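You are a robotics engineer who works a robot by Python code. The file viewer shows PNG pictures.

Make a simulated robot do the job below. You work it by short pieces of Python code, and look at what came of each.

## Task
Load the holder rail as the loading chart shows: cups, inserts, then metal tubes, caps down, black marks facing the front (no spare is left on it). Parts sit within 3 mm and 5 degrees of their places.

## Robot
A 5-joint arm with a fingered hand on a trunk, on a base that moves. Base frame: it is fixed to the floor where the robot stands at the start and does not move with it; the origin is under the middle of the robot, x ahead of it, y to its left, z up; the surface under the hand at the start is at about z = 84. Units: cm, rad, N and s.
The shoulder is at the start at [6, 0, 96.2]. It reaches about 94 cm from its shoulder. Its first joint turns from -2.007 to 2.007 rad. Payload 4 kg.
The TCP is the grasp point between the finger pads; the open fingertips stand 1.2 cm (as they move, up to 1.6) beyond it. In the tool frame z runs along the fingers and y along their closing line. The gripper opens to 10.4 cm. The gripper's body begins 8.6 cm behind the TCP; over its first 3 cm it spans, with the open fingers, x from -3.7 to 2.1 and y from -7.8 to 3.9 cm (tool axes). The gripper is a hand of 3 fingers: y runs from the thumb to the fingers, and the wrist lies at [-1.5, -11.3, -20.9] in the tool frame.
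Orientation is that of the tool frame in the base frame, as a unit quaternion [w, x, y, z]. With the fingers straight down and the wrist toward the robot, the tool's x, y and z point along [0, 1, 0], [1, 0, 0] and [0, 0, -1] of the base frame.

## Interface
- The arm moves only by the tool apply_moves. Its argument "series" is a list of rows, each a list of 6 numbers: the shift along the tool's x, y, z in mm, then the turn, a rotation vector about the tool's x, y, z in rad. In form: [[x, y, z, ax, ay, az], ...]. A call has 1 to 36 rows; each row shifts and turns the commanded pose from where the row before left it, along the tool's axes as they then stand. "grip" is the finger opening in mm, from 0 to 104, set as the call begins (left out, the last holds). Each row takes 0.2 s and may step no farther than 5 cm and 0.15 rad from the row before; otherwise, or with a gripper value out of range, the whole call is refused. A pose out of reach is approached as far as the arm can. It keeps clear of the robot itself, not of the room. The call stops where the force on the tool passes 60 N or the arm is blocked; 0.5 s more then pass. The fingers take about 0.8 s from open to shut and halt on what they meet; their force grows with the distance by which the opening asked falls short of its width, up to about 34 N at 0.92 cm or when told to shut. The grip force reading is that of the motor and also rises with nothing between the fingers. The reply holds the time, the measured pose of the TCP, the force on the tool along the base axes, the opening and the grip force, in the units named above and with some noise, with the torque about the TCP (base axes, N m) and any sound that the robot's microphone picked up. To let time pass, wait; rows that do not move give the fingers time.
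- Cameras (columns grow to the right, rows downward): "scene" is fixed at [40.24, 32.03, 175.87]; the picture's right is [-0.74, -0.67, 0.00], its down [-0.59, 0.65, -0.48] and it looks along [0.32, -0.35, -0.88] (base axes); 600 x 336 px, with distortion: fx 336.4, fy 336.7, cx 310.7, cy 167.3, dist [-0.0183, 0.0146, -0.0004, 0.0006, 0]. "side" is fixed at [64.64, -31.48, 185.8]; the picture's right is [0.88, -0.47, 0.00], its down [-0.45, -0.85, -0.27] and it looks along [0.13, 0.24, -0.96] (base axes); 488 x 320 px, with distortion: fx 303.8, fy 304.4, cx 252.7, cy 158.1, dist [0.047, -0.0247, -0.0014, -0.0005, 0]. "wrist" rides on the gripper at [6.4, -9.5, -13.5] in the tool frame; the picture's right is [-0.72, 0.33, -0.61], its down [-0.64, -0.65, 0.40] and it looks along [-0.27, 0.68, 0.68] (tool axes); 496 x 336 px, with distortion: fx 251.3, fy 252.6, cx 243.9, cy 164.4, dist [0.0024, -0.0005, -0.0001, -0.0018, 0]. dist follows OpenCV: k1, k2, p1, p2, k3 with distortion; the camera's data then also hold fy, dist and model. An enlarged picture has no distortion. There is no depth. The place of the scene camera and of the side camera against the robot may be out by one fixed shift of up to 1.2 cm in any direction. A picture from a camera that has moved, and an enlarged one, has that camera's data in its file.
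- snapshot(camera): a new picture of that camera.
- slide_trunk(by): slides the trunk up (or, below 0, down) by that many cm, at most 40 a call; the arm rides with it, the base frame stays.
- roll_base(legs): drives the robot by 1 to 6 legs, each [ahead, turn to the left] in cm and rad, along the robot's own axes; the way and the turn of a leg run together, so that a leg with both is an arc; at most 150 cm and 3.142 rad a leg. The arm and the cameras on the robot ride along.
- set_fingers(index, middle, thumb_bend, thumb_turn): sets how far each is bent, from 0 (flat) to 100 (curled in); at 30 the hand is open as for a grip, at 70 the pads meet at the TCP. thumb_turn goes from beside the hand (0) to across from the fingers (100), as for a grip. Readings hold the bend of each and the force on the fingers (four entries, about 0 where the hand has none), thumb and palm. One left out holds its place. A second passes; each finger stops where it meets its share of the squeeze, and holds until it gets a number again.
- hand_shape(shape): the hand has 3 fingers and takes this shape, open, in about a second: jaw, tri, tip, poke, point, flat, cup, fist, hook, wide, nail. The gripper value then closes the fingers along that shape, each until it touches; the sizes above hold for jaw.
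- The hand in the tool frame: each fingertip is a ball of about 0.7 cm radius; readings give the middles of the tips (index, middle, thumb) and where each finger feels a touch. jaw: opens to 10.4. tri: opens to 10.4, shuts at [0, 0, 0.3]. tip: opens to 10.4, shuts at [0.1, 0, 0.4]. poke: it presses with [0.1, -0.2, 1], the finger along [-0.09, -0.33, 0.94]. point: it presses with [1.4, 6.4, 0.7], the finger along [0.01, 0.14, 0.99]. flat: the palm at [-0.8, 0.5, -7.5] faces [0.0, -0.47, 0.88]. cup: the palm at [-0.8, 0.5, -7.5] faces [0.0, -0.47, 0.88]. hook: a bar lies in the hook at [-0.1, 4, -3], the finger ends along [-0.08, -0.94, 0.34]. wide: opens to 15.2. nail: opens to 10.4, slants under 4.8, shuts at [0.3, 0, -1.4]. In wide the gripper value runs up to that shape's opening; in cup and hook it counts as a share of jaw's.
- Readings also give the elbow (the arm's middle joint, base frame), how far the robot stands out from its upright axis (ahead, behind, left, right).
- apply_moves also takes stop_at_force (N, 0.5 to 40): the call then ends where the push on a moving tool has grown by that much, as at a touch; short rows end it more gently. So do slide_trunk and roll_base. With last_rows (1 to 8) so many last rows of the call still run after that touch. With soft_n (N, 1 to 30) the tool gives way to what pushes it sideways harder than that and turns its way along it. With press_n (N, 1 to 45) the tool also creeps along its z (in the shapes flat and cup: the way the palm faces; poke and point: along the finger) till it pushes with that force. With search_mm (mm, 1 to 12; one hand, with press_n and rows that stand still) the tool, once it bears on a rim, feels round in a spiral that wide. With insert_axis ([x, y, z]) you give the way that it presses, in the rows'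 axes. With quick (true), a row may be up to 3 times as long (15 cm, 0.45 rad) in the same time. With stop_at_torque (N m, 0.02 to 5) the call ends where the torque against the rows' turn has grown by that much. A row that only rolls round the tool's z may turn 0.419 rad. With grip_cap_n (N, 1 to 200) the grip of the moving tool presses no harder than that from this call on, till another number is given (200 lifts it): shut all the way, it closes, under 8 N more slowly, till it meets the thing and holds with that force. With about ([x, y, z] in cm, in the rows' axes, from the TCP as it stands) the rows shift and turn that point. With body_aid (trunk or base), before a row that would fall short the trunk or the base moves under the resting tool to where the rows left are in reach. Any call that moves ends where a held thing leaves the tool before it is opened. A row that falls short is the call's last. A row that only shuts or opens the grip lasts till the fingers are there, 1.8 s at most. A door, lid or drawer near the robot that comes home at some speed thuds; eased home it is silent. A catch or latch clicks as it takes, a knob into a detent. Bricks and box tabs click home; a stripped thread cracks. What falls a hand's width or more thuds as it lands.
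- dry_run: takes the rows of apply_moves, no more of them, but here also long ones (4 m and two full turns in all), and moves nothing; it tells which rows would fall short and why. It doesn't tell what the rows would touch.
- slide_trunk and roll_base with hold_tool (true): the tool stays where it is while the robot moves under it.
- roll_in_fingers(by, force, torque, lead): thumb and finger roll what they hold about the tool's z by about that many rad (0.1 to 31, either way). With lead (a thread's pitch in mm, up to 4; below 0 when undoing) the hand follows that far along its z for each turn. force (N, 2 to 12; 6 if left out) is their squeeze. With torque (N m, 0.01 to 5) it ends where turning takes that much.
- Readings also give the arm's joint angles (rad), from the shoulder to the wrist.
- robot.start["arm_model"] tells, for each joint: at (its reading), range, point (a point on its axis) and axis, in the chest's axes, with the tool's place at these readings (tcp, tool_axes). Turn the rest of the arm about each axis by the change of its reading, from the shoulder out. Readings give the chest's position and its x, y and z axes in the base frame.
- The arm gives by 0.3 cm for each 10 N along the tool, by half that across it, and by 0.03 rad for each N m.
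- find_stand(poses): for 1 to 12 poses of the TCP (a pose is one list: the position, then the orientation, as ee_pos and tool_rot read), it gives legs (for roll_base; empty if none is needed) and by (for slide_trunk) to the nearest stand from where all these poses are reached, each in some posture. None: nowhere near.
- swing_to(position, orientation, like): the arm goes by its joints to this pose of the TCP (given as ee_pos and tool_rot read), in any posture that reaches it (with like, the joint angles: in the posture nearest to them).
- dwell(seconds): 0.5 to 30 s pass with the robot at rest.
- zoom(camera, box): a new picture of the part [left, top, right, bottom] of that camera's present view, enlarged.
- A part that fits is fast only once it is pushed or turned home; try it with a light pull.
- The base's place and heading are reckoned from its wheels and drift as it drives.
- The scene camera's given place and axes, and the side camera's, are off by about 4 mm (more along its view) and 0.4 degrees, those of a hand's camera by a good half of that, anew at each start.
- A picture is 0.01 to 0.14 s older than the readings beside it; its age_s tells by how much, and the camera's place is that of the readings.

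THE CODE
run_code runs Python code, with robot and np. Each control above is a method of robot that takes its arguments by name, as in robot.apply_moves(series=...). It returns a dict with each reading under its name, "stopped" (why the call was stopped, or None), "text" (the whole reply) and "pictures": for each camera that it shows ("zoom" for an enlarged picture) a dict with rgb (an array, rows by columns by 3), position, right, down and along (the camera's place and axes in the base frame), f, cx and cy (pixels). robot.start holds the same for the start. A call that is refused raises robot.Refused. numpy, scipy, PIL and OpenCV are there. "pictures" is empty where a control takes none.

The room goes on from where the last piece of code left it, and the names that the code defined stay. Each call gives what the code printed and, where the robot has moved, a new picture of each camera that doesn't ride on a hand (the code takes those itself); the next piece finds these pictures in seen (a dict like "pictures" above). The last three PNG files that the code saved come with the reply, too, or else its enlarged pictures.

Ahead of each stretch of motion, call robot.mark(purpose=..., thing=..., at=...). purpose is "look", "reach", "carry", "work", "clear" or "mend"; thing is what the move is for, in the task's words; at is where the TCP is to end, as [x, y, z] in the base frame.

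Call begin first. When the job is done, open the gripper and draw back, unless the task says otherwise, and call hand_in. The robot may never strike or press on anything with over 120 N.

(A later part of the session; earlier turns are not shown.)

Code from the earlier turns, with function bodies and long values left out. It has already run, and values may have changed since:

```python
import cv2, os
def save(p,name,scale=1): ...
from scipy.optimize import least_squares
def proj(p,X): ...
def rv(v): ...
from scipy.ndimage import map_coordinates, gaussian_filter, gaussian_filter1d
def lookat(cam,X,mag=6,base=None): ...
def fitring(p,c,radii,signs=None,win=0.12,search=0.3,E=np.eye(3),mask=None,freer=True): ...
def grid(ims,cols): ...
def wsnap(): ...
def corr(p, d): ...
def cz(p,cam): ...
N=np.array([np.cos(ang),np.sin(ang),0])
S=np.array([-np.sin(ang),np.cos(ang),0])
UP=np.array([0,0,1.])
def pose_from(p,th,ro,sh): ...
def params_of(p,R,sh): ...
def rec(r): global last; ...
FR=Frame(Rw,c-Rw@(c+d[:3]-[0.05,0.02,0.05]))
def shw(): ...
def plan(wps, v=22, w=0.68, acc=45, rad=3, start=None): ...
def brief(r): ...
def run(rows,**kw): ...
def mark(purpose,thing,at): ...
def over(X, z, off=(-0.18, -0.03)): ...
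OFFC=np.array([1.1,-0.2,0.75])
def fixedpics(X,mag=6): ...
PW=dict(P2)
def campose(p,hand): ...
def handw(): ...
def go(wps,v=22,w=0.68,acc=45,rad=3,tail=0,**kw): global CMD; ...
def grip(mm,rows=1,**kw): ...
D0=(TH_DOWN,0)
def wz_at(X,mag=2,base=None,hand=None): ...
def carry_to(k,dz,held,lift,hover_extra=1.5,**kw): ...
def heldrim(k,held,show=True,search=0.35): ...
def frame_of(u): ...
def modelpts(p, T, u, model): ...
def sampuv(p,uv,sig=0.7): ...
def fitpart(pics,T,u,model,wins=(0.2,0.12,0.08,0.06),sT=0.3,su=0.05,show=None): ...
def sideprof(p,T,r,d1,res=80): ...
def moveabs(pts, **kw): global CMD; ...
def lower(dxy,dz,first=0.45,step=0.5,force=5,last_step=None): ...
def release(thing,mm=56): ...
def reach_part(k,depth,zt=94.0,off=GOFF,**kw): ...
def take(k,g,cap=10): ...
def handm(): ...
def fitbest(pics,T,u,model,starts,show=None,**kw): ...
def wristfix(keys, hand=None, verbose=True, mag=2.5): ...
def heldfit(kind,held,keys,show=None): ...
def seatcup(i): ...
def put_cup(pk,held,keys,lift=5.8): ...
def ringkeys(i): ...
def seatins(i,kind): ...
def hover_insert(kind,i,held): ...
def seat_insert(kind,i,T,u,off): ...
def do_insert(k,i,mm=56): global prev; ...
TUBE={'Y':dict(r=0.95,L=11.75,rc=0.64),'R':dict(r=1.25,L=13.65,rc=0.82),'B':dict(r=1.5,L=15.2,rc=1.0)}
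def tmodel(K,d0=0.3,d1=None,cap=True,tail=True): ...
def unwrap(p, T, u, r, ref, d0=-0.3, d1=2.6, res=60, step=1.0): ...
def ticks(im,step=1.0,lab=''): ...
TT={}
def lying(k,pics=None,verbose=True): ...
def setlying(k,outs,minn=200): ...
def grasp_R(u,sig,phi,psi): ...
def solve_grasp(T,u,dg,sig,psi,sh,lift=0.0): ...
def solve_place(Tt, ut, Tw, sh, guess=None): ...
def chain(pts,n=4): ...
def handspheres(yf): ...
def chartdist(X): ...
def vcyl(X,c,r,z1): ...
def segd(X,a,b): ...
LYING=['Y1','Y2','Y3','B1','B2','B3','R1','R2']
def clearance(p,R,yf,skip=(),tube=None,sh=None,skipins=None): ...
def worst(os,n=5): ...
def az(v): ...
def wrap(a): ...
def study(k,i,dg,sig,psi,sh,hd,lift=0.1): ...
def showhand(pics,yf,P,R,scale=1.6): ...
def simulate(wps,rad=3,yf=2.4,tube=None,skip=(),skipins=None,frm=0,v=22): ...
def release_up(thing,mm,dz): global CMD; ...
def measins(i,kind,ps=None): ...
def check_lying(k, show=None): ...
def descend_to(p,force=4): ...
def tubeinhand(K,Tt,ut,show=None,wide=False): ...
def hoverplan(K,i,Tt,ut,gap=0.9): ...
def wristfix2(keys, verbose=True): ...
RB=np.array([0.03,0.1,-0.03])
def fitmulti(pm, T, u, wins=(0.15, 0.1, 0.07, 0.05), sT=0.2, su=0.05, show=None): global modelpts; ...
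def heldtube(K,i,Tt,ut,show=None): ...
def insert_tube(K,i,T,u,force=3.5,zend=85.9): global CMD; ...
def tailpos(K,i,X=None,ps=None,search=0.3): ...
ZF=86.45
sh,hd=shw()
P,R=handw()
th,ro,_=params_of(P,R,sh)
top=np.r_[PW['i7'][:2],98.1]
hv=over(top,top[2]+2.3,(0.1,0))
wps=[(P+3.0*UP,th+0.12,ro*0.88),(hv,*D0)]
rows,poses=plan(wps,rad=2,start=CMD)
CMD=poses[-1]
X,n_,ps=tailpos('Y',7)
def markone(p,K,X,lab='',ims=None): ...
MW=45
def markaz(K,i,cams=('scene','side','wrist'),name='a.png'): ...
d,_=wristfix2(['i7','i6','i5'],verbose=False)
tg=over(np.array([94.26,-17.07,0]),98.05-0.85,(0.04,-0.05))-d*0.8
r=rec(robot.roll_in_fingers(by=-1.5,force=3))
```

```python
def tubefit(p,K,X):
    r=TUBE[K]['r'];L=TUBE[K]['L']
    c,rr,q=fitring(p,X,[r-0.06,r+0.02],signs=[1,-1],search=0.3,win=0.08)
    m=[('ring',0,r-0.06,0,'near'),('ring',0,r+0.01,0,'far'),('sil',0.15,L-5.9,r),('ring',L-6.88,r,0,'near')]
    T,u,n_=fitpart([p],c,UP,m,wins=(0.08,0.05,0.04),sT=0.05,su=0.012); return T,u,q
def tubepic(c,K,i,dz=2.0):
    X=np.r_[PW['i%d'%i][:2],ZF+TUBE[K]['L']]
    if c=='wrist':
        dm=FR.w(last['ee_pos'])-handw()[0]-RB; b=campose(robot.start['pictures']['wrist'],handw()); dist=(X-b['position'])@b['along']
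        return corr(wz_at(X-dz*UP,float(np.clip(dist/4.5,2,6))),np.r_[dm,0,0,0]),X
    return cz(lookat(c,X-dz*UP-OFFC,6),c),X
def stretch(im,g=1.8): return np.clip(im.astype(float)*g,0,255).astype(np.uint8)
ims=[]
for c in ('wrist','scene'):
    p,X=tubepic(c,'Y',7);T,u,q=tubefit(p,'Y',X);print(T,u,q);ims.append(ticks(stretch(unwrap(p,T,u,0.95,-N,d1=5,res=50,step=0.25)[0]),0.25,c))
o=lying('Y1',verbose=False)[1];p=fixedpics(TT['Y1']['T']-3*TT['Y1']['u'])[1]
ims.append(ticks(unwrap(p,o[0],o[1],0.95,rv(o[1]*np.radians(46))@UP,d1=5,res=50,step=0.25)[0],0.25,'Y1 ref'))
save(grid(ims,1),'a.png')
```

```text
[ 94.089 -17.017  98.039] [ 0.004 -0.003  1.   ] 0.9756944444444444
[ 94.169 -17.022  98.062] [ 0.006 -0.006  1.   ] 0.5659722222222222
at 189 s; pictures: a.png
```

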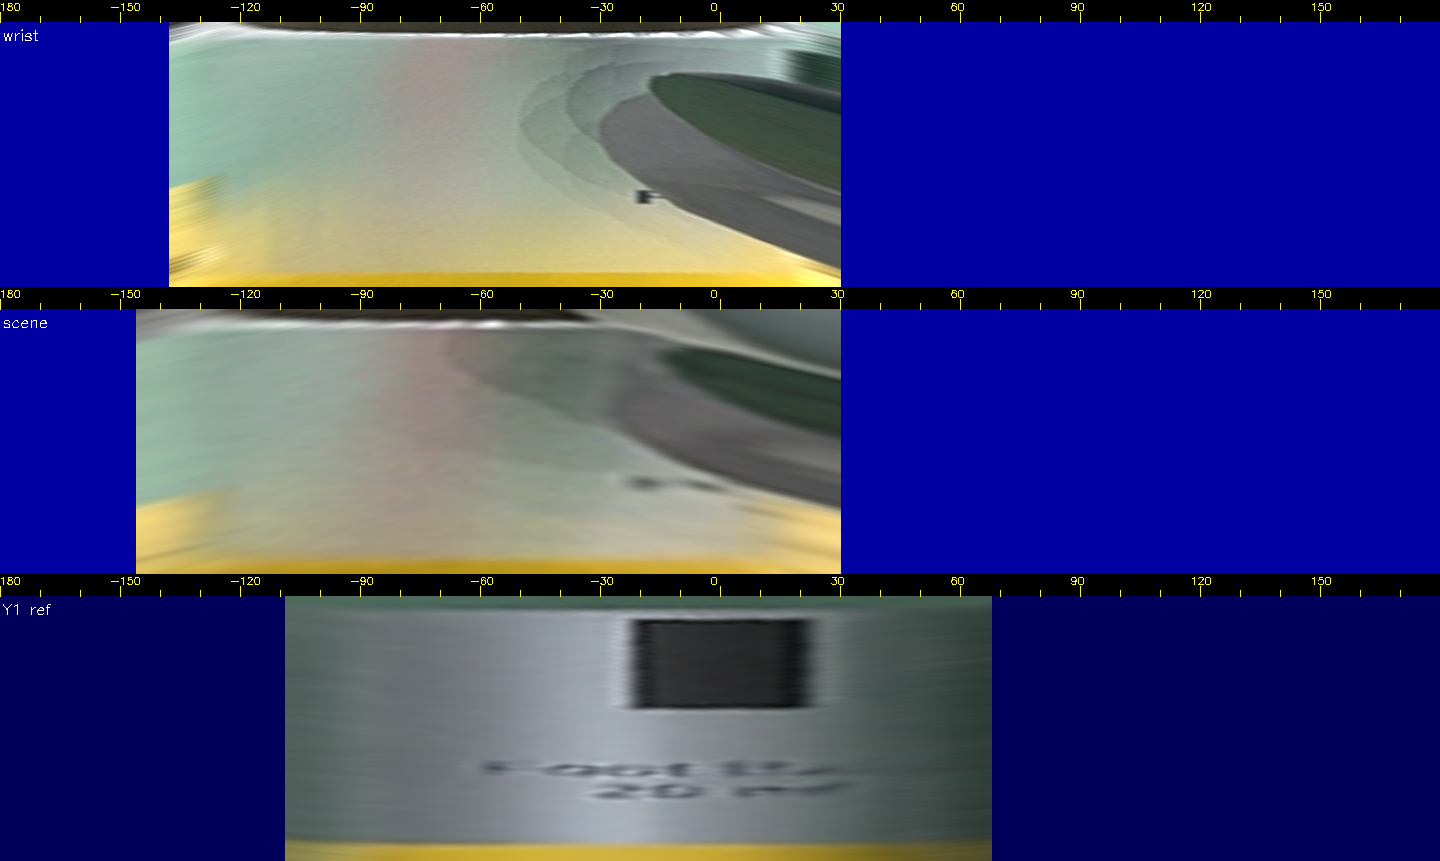

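```python
r=rec(robot.roll_in_fingers(by=0.42,force=3));brief(r)
def showmark(K,i,cams=('wrist','scene'),g=1.8,name='a.png'):
    ims=[];out={}
    for c in cams:
        p,X=tubepic(c,K,i)
        try: T,u,q=tubefit(p,K,X)
        except Exception: continue
        im,vis=unwrap(p,T,u,TUBE[K]['r'],-N,d1=4.5,res=50,step=0.25); ims.append(ticks(stretch(im,g),0.25,c+' %d'%i))
        th=np.arange(-180,180,0.25); gr=im.astype(float).mean(2)
        top=gaussian_filter1d(gr[int(0.62*50):int(0.88*50)].mean(0),3); dv=np.gradient(top)/(top+8); ok=gaussian_filter1d((vis>0.25)*1.0,4)>0.99; es=[]
        for sgn in(-1,1):
            v=np.where(ok,sgn*dv,0);j=int(v.argmax());w=np.arange(max(j-10,0),min(j+11,len(th)));ww=np.maximum(sgn*np.gradient(top)[w],0)**2
            if v[j]>0.008: es.append((round(float((th[w]*ww).sum()/ww.sum()-sgn*22.5),1),sgn,round(float(vis[j]),2),round(float(v[j]),3)))
        print('  ',c,i,'tail',T-np.r_[PW['p%d'%i][:2],0],u,round(q,2),'centre by edge',es);out[c]=es
    if name: save(grid(ims,1),name)
    return out,ims
_=showmark('Y',7)
```

```text
t 196.3 world [ 94.213 -16.984  97.276] F [0.7, -0.8, 0.1] T [-0.01, 0.03, -0.06] w 1.71 gf 0.0 ff [0.0, 0.0, 0.0, 0.0, 0.0, 0.1] stop None chestz 109.26
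   > mean force: [0.04, 0.25, 0.29]
   > fingers rolled: 0.489
   > strokes: 2
   wrist 7 tail [-0.143 -0.022 98.037] [ 0.004 -0.003  1.   ] 0.95 centre by edge [(-11.5, -1, 0.92, 0.188), (-41.2, 1, 0.79, 0.136)]
   scene 7 tail [-0.064 -0.032 98.044] [ 0.003 -0.006  1.   ] 0.51 centre by edge [(-10.7, -1, 0.9, 0.081), (-31.6, 1, 0.66, 0.051)]
at 196 s; pictures: scene, side, a.png
```

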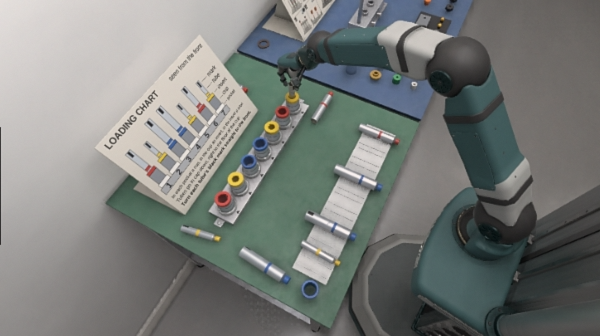

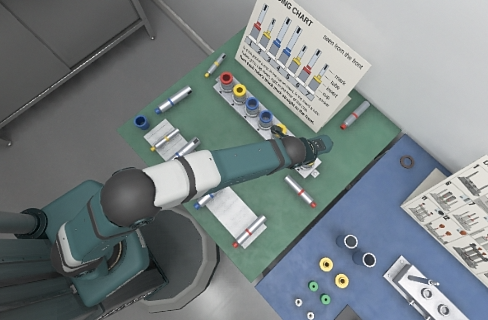

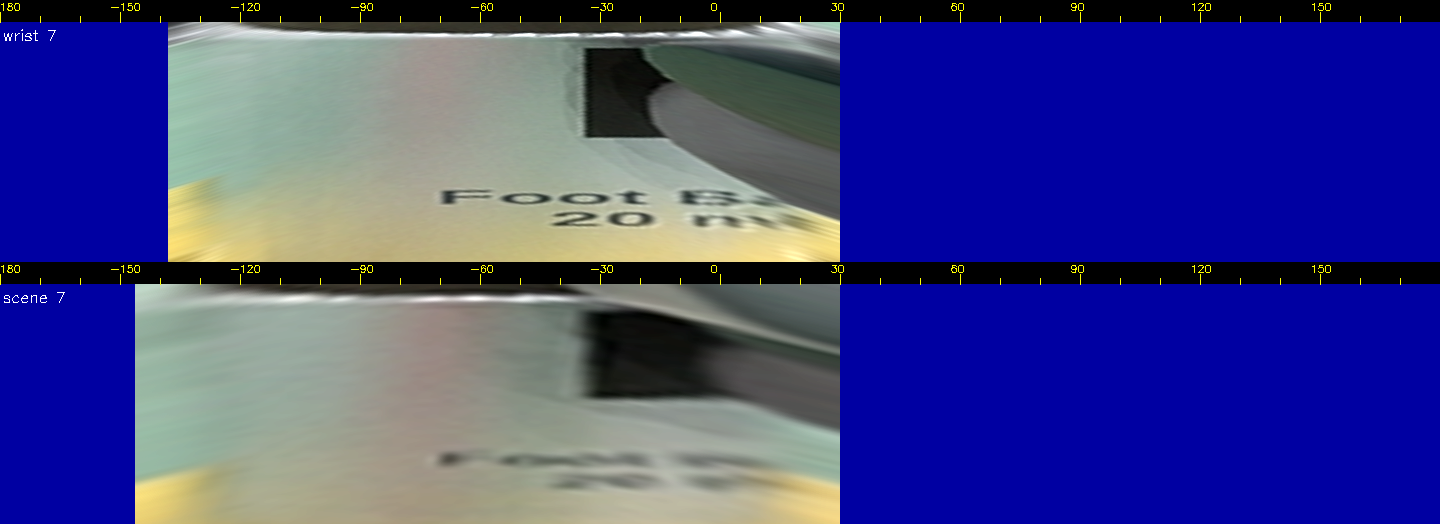

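```python
PT=np.array([0.03,-0.15,0.35])
def pinch_pose(c,yaw,sh,guess=None,PT_=None):
    # y level at azimuth yaw (deg, from N), pinch point at c
    PT_=PT if PT_ is None else PT_
    yv=np.cos(np.radians(yaw))*N+np.sin(np.radians(yaw))*S
    def f(x):
        R=pose_from(x[:3],x[3],x[4],sh); return np.r_[x[:3]+R@PT_-c,20*(R[:,1]-yv)]
    s=least_squares(f,np.r_[c,guess if guess is not None else D0]); assert s.cost<1e-8
    return s.x[:3],s.x[3],s.x[4]
def turn_by(deg,w=0.5):
    global CMD
    sh,hd=shw();P,R=handw();c=P+R@PT;y0=az(R[:,1]);th,ro,_=params_of(P,R,sh);wps=[];g=(th,ro)
    for y in np.linspace(y0,y0+deg,max(2,int(abs(deg)/4)+2))[1:]:
        o=pinch_pose(c,y,sh,g);wps.append(o);g=o[1:]
    return go(wps,w=w,rad=0.5)
print(last['fingertips'])
mark('work','black mark of the yellow tube',handw()[0])
r=grip(0,grip_cap_n=3);print(r['fingertips'])
o,_=showmark('Y',7)
```

```text
[[0.71, 1.71, 0.48], [-0.87, -0.31, -4.54], [-0.68, -1.84, 0.41]]
t 197.7 world [ 94.213 -16.984  97.296] F [-0.6, -0.3, 0.8] T [0.03, -0.01, 0.02] w 1.31 gf 2.9 ff [3.0, 0.1, 0.0, 0.0, 3.1, 0.0] stop None chestz 109.27
   > mean force: [0.06, -0.1, 0.36]
   > touch: [[0.13, 1.05, 0.33], -, [0.02, -0.97, 0.28]]
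   > joints allow a turn about the tool's z of: [0.0, 0.0]
[[0.08, 1.47, 0.4], [-0.82, -0.28, -5.15], [-0.07, -1.56, 0.29]]
   wrist 7 tail [ 0.107 -0.04  98.051] [ 0.028 -0.002  1.   ] 0.73 centre by edge [(-20.6, -1, 0.98, 0.015), (-34.8, 1, 0.73, 0.052)]
   scene 7 tail [ 0.189 -0.051 98.068] [ 0.027 -0.006  1.   ] 0.55 centre by edge [(-22.4, -1, 0.98, 0.016), (-39.4, 1, 0.76, 0.024)]
at 198 s; pictures: scene, side, a.png
```

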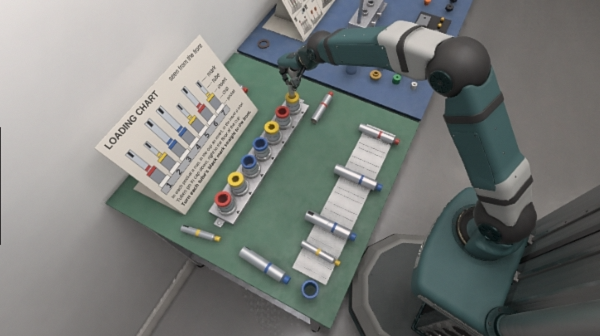

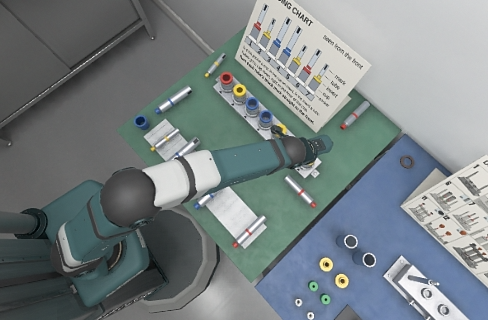

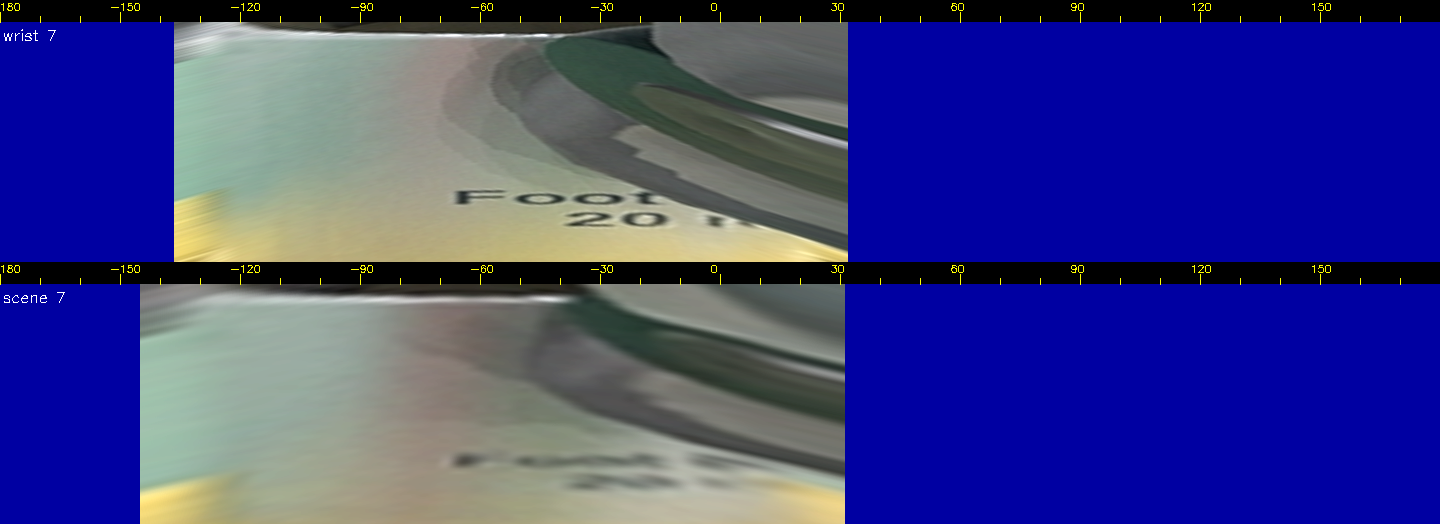

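```python
PT=np.array([0.02,-0.03,0.35])
def turn_by(deg,shift=(0,0,0),w=0.5):
    global CMD
    sh,hd=shw();P,R=handw();c=P+R@PT;y0=az(R[:,1]);th,ro,_=params_of(P,R,sh);wps=[];g=(th,ro)
    for t in np.linspace(0,1,max(2,int(abs(deg)/4)+2))[1:]:
        o=pinch_pose(c+t*np.array(shift),y0+t*deg,sh,g);wps.append(o);g=o[1:]
    return go(wps,w=w,rad=0.5)
turn_by(7.8,(-0.14,0.04,0))
o,_=showmark('Y',7)
```

```text
t 199.0 world [ 94.112 -16.835  97.236] F [0.3, 0.7, 1.9] T [0.02, -0.02, 0.01] w 1.31 gf 3.3 ff [3.2, 0.1, 0.0, 0.1, 3.0, 0.0] stop None chestz 109.26
   > touch: [[0.13, 0.99, 0.43], -, [0.04, -0.91, 0.32]]
   > joints allow a turn about the tool's z of: [0.0, 0.0]
   wrist 7 tail [-0.063  0.151 98.048] [0.014 0.008 1.   ] 0.7 centre by edge [(-26.6, -1, 1.0, 0.016), (-31.2, 1, 0.72, 0.035)]
   scene 7 tail [ 0.052  0.026 98.059] [0.018 0.005 1.   ] 0.66 centre by edge [(-10.0, -1, 0.91, 0.014), (-31.0, 1, 0.66, 0.026)]
at 199 s; pictures: scene, side, a.png
```

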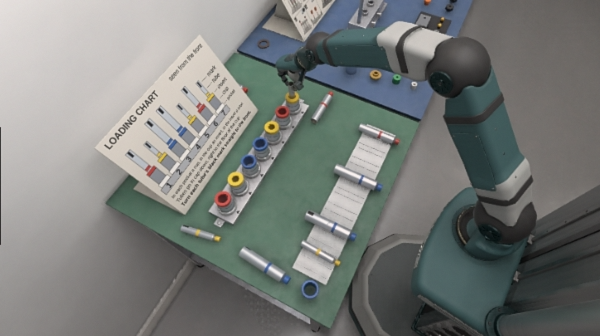

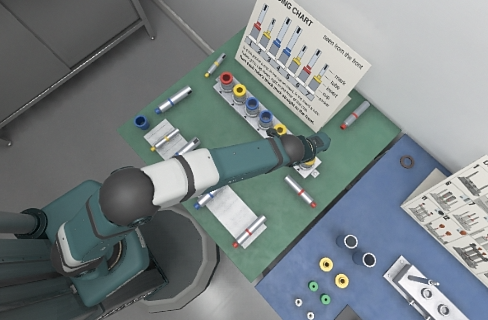

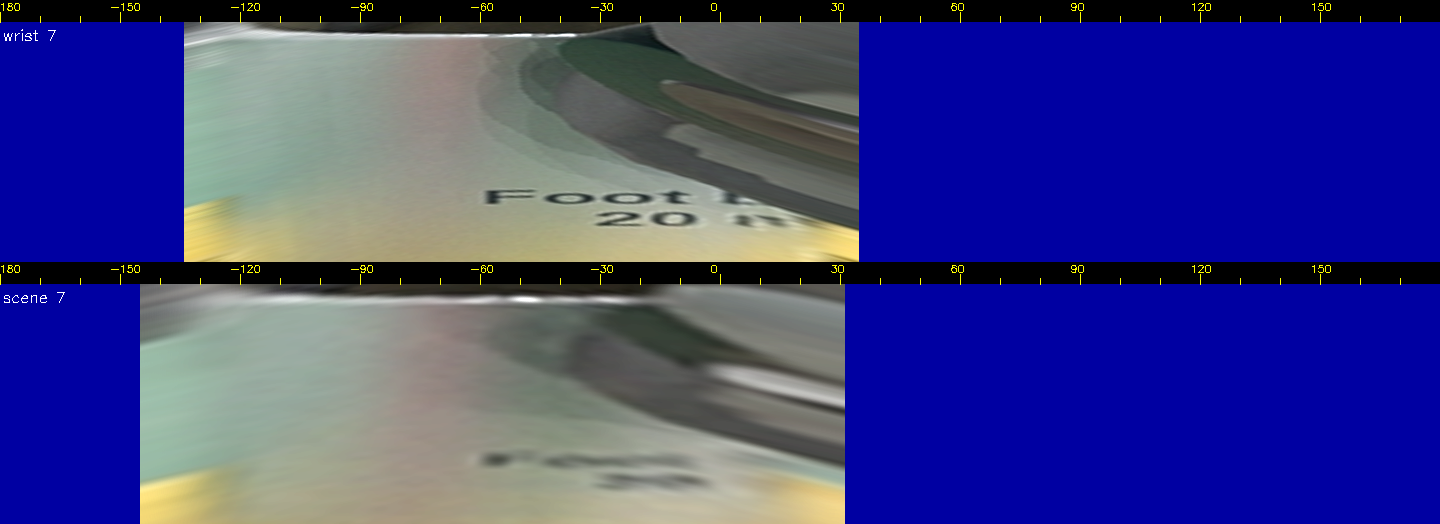

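```python
release_up('yellow tube',34,3.0)
o,_=showmark('Y',7)
_hs=handspheres
def handspheres(yf):
    H=_hs(yf).copy()
    H[:13]=np.array(chain([(0.07,yf,0.4,0.72),(0.35,yf+0.95,-1.3,0.95),(0.8,0.75*yf+2.6,-4.0,1.05),(1.2,2.6,-8.6,1.25)]))
    H[13:26]=np.array(chain([(-0.9,-0.3,-4.6,0.72),(-1.0,1.2,-3.6,0.95),(-1.3,3.1,-4.3,1.05),(-1.5,2.6,-8.6,1.25)]))
    return H
PC=PT.copy()
setlying('R1',lying('R1'),250)
sh,hd=shw()
for psi in (0,-6): G,Pl=study('R1',6,1.7,1,psi,sh,hd,lift=-0.15)
P,R=handw();save(grid(showhand(fixedpics(P+5*UP,4.5)[:1]+[wz_at(P+3*UP,1.4)],2.5,P,R),2),'b.png')
```

```text
t 201.0 world [ 94.152 -16.845 100.276] F [-0.8, -0.7, -0.3] T [0.01, 0.03, 0.0] w 3.1 gf 0.0 ff [0.0, 0.0, 0.0, 0.0, 0.0, 0.0] stop None chestz 109.26
   > joints allow a turn about the tool's z of: [0.0, 0.0]
   wrist 7 tail [-0.071  0.039 98.03 ] [0.014 0.006 1.   ] 0.92 centre by edge [(0.1, -1, 0.86, 0.144), (-5.7, 1, 0.33, 0.024)]
   scene 7 tail [ 0.031 -0.001 98.057] [0.016 0.002 1.   ] 0.92 centre by edge [(1.6, -1, 0.79, 0.059), (-6.9, 1, 0.29, 0.017)]
   R1 [ 77.984 -40.288  85.24 ] 89.94 [307]
   R1 [ 77.977 -40.292  85.24 ] 89.93 [313]
R1 -> 6 phi 17.0 pick (array([ 0.243,  0.661,  1.907, -0.129, -0.47 ]), np.float64(46.3)) place (array([ 0.155,  0.641,  2.087, -0.922,  1.389]), np.float64(41.4)) turn needed 85.0
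   pick {'table': 0.31, 'ins7': 0.67, 'tube7': 1.87, 'ins6': 3.03} place {'tube7': 1.05, 'ins6': 5.5, 'ins7': 5.51, 'ins5': 5.84, 'ins4': 9.95}
R1 -> 6 phi 19.2 pick (array([ 0.243,  0.657,  1.986, -0.315, -0.468]), np.float64(44.2)) place (array([ 0.155,  0.623,  2.085, -0.871,  1.364]), np.float64(41.5)) turn needed 79.0
   pick {'table': 0.07, 'ins7': 1.12, 'tube7': 2.32, 'ins6': 3.26} place {'tube7': 1.12, 'ins6': 5.5, 'ins7': 5.69, 'ins5': 5.85, 'ins4': 9.94}
at 201 s; pictures: scene, side, a.png, b.png
```

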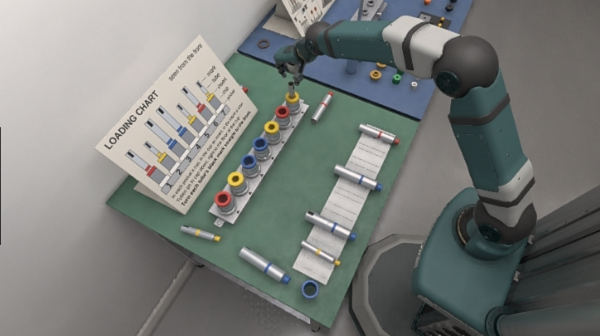

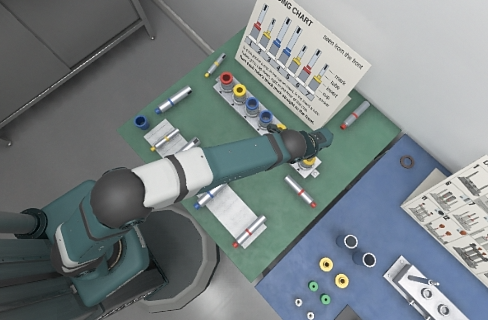

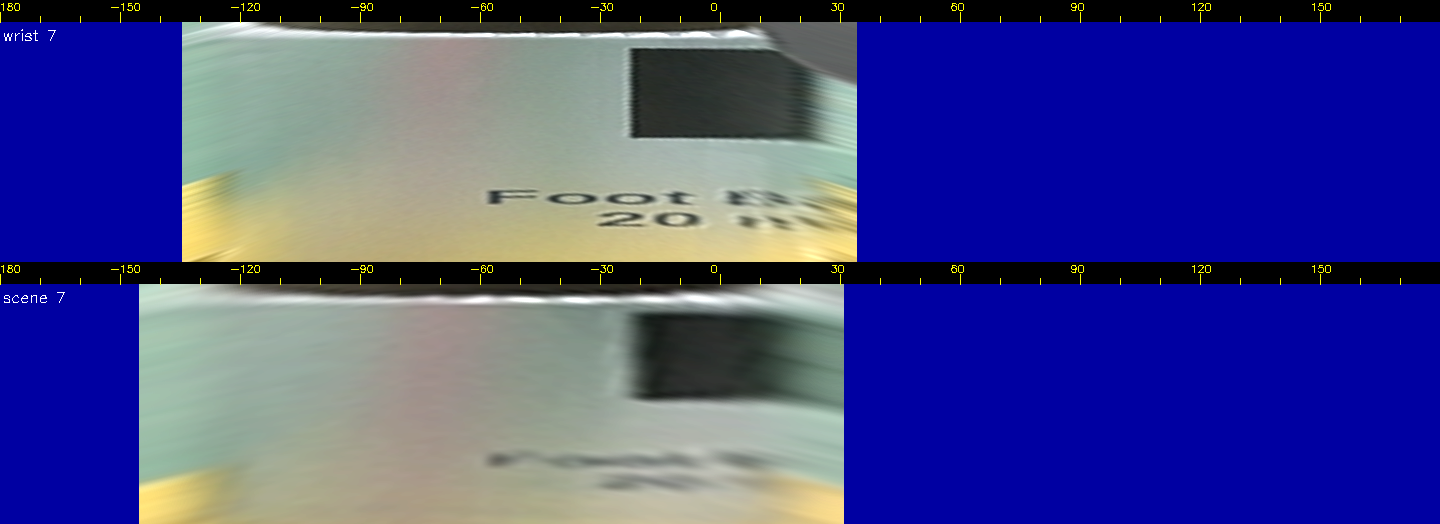

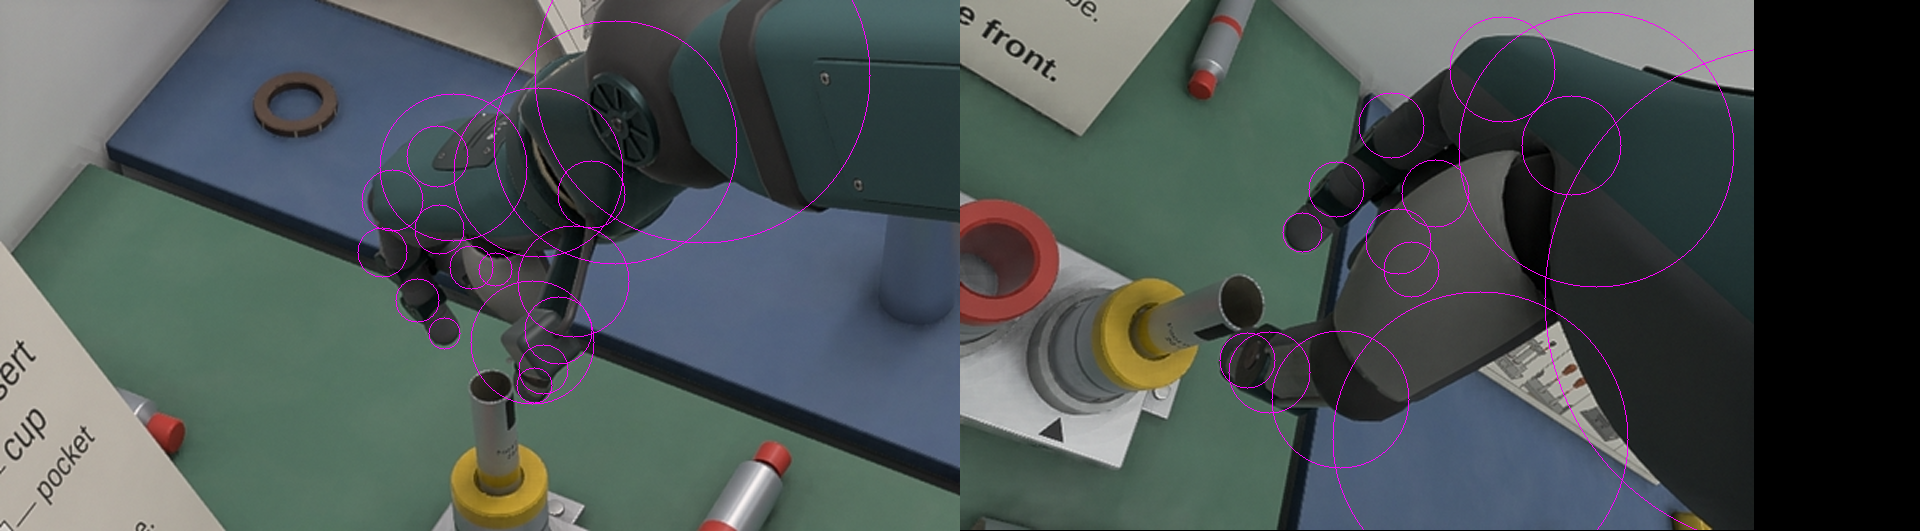

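```python
G,Pl=study('R1',6,1.7,1,-4,sh,hd,lift=-0.12)
P,R=handw();h=G['p']+2.6*UP-0.2*N
wps=[(np.r_[(h-1.0*N)[:2],P[2]+0.6],G['th'],G['ro']*0.7),(h-1.0*N+3*UP,G['th'],G['ro']),(h,G['th'],G['ro'])]
simulate(wps,rad=[3,1.5],yf=2.45,skip=('R1',));print(last['fingertips'])
mark('reach','red tube',G['p'])
go(wps,rad=[3,1.5])
sh_=[];g_,dm,n_=check_lying('R1',sh_);lying('R1');d,nv=wristfix2(['i7','i6','i5','i4','i3']);print(d,nv)
save(grid(sh_+[cv2.resize(q_['rgb'],None,fx=1.4,fy=1.4) for q_ in fixedpics(G['p']+3*UP,5)],2),'a.png')
```

```text
R1 -> 6 phi 18.5 pick (array([ 0.243,  0.656,  1.962, -0.253, -0.469]), np.float64(44.8)) place (array([ 0.156,  0.628,  2.086, -0.888,  1.372]), np.float64(41.4)) turn needed 81.0
   pick {'table': 0.19, 'ins7': 0.97, 'tube7': 2.17, 'ins6': 3.19} place {'tube7': 1.1, 'ins6': 5.5, 'ins7': 5.63, 'ins5': 5.85, 'ins4': 9.95}
rows 8 max step 40.4 0.081 {'tube7': 1.2, 'ins7': 1.3, 'table': 2.8, 'ins6': 3.43, 'ins5': 8.89, 'R2': 10.15}
[[0.06, 2.3, 0.33], [-0.96, -0.35, -4.78], [-0.04, -2.5, 0.32]]
t 203.1 world [ 86.106 -19.803  87.896] F [-1.2, -0.4, 0.4] T [0.01, 0.0, -0.04] w 3.09 gf 0.1 ff [0.0, 0.0, 0.0, 0.0, 0.0, 0.0] stop None chestz 109.26
   > joints allow a turn about the tool's z of: [0.0, 0.0]
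R1 wrist sees shift along/side/up [ 0.202  0.129 -0.016] turn [-0.007 -0.002  0.001] [211] meas-cmd [-0.019 -0.067 -0.193]
   R1 [ 78.014 -40.336  85.24 ] 88.98 [157]
   R1 [ 77.977 -40.274  85.24 ] 89.91 [272]
   ring i7 [-0.041  0.117 -0.099] [128]
   ring i6 [-0.073  0.164 -0.099] [229]
[ 0.035 -0.226 -0.033] 1
at 203 s; pictures: scene, side, a.png
```

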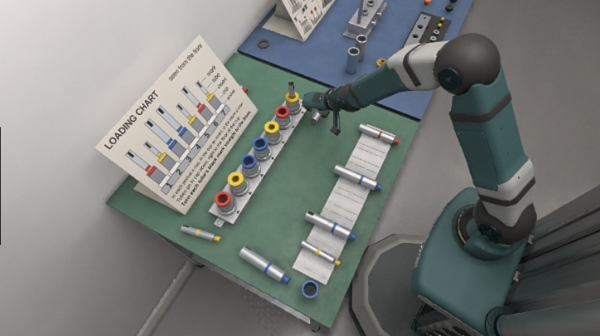

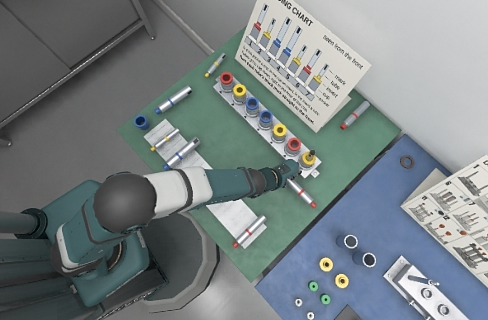

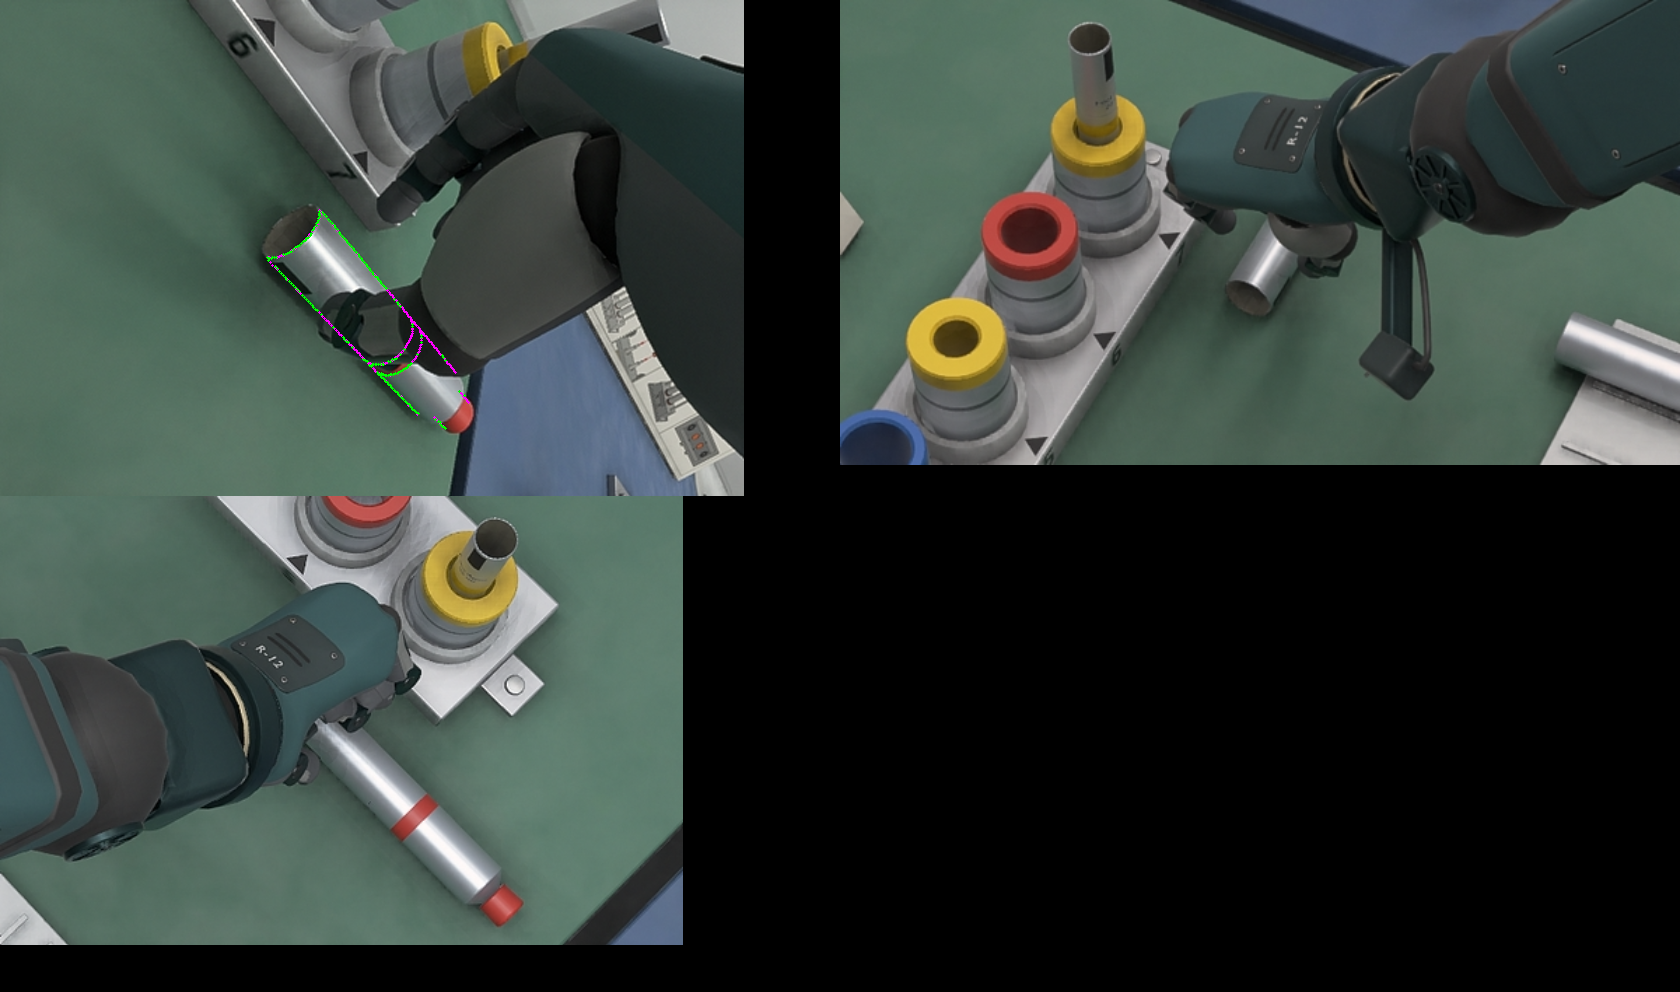

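```python
descend_to(G['p']-0.04*N+0.2*S-0.03*UP,force=2.5)
r=grip(0,rows=2,grip_cap_n=5);print(r['fingertips'])
def tubeinhand(K,Tt,ut,show=None,wide=False):
    P,R=handw();T=P+R@Tt;u=R@ut; pw=wz_at(T-5.0*u,1.3); yy=R[:,1]
    m=tmodel(K,d0=0.2,tail=True) if ut[0]>0 else tmodel(K,d0=3.5,tail=False)
    if ut[0]>0: m.append(('ring',0,TUBE[K]['r'],0,'far'))
    us=[u]+([rv(yy*a)@u for a in(-0.25,-0.12,0.12,0.25)] if wide else []); best=None;c=P+R@PT
    for u_ in us:
        T_=c+u_*((T-c)@u)+((T-c)-u*((T-c)@u))
        o=fitbest([pw],T_,u_,m,[np.zeros(3),0.2*yy,-0.2*yy,0.25*u,-0.25*u],wins=(0.3,0.15,0.08,0.05),su=0.06,sT=0.25)
        if o is not None and (best is None or o[2][0]>best[2][0]): best=o
    T2,u2,n_=best
    if show is not None: fitpart([pw],T2,u2,m,wins=(0.05,),show=show)
    return R.T@(T2-P),R.T@u2,n_
sh_=[];print(tubeinhand('R',G['Tt'],G['ut'],sh_),G['Tt'],G['ut'])
save(grid(sh_+[cv2.resize(q_['rgb'],None,fx=1.4,fy=1.4) for q_ in fixedpics(G['p'],6)],2),'a.png')
```

```text
t 204.7 world [ 86.316 -19.642  85.406] F [0.0, 0.3, -0.8] T [0.01, -0.01, 0.01] w 3.09 gf 0.2 ff [0.0, 0.1, 0.0, 0.1, 0.0, 0.0] stop None chestz 109.26
   > joints allow a turn about the tool's z of: [0.0, 0.0]
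t 206.0 world [ 86.286 -19.642  85.436] F [0.1, -0.1, 0.3] T [0.01, 0.02, -0.01] w 2.02 gf 4.4 ff [5.1, 0.0, 0.0, 0.1, 5.1, 0.0] stop None chestz 109.26
   > mean force: [0.02, -0.17, -0.04]
   > touch: [[0.05, 1.08, 0.44], -, [0.02, -1.27, 0.26]]
   > joints allow a turn about the tool's z of: [0.0, 0.0]
[[-0.06, 1.53, 0.45], [-0.88, -0.3, -5.28], [-0.02, -1.86, 0.29]]
(array([ 1.669,  0.041, -0.398]), array([ 0.948,  0.01 , -0.319]), [243]) [ 1.594 -0.022 -0.303] [ 0.948  0.    -0.317]
at 206 s; pictures: scene, side, a.png
```

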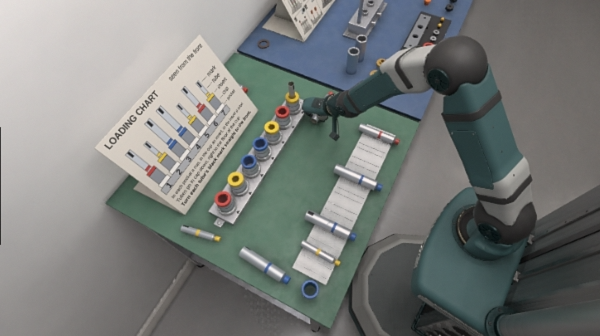

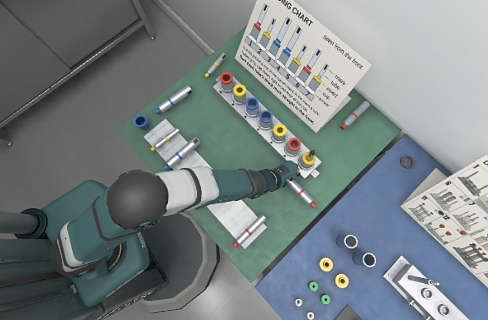

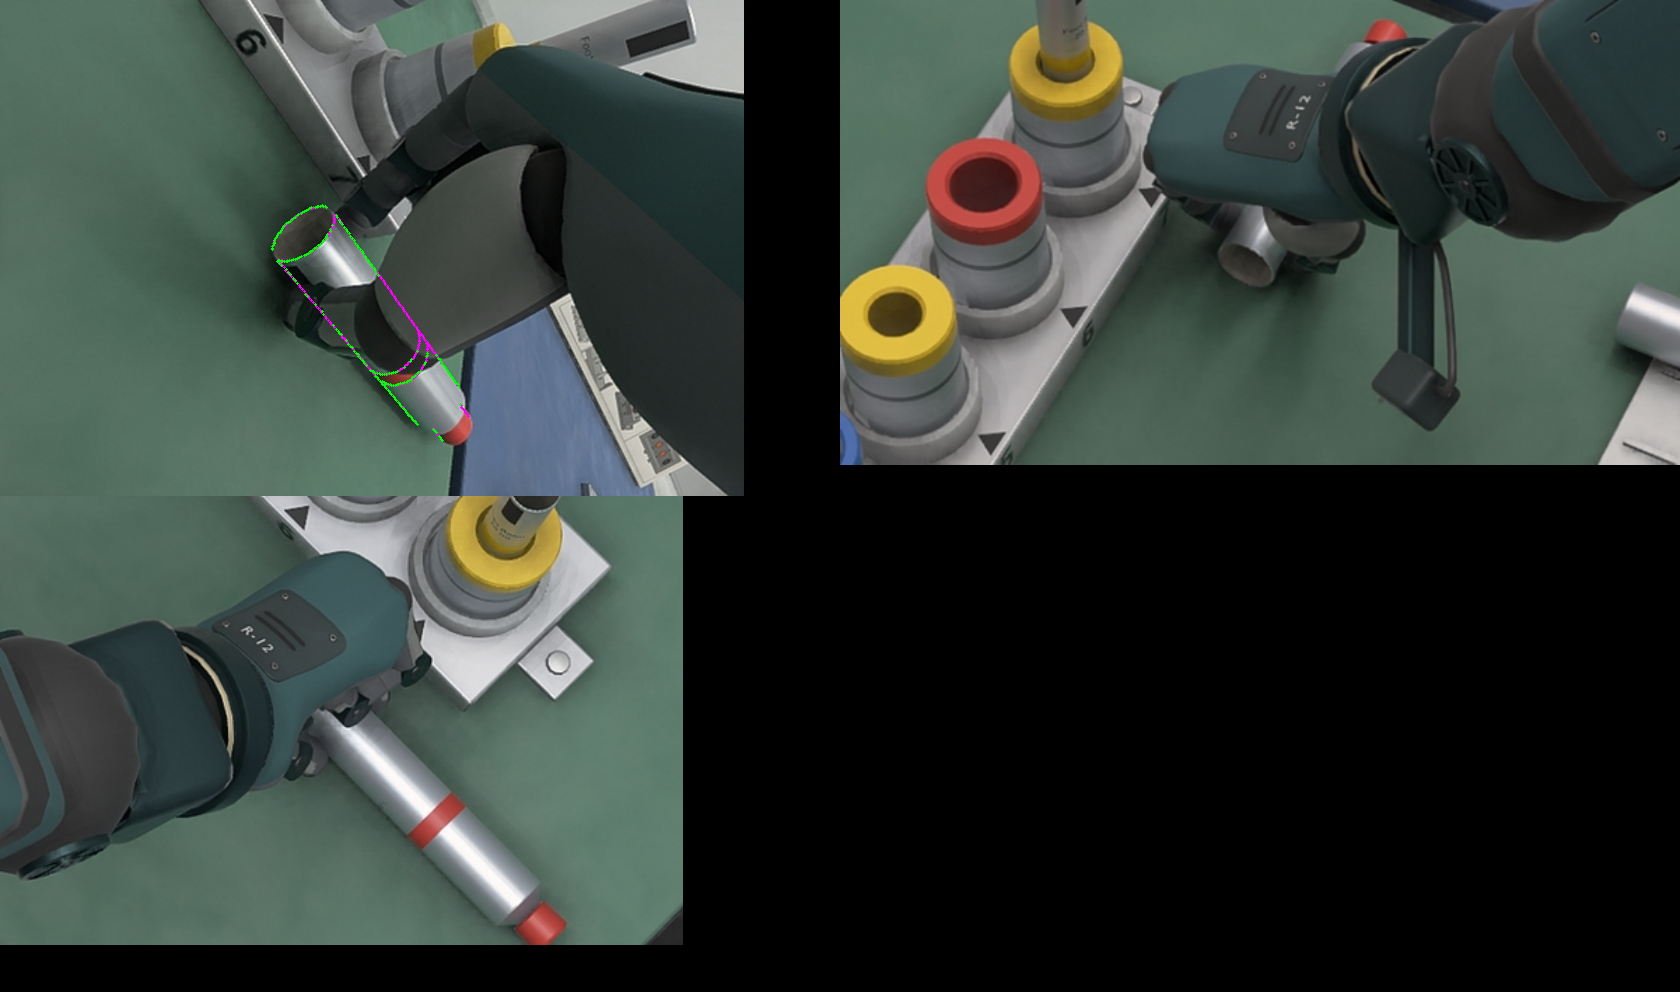

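```python
Tt,ut,_=tubeinhand('R',G['Tt'],G['ut']);LYING.remove('R1')
P,_=handw();Hv=hoverplan('R',6,Tt,ut,gap=1.1)
wps=[(P+9*UP-1.0*N,G['th'],G['ro']),(Hv['p']+2.2*UP-7.5*N,Hv['th'],Hv['ro']),(Hv['p']+2.2*UP-1.0*N,Hv['th'],Hv['ro']),(Hv['p'],Hv['th'],Hv['ro'])]
rows=simulate(wps,rad=[5,4,1.5],yf=1.7,tube=(Tt,ut,'R'),frm=2)
mark('carry','red tube',Hv['p']-6.7*UP)
r=go(wps,rad=[5,4,1.5]);print(r['fingertips'],r['joint angles'])
sh_=[];Tt2,ut2,n_=tubeinhand('R',Tt,ut,sh_,wide=True);print(Tt2,ut2,n_,Tt,ut)
P,R=handw();ps=fixedpics(P-4*UP,5)
save(grid(sh_+[cv2.resize(q_['rgb'],None,fx=1.4,fy=1.4) for q_ in ps+[wsnap()]],2),'a.png')
```

```text
rows 20 max step 41.2 0.136 {'held-ins6': 0.53, 'ins7': 2.93, 'held-ins7': 3.35, 'tube7': 3.49, 'held-ins5': 3.51, 'held-tube7': 4.19}
t 210.5 world [ 92.093 -10.665 105.176] F [0.5, 0.3, -0.1] T [0.01, 0.0, 0.0] w 2.01 gf 5.0 ff [5.0, 0.1, 0.0, 0.0, 5.1, 0.0] stop None chestz 109.26
   > touch: [[-0.06, 1.13, 0.51], -, [0.04, -1.26, 0.34]]
   > joints allow a turn about the tool's z of: [0.0, 0.0]
[[-0.06, 1.53, 0.45], [-0.94, -0.14, -5.71], [-0.02, -1.86, 0.29]] [0.154, 0.461, 0.0, 2.105, 0.0, -0.742, 1.365]
[ 1.504  0.287 -0.077] [ 0.947  0.032 -0.319] [245] [ 1.661  0.057 -0.378] [ 0.948  0.01  -0.319]
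at 210 s; pictures: scene, side, a.png
```

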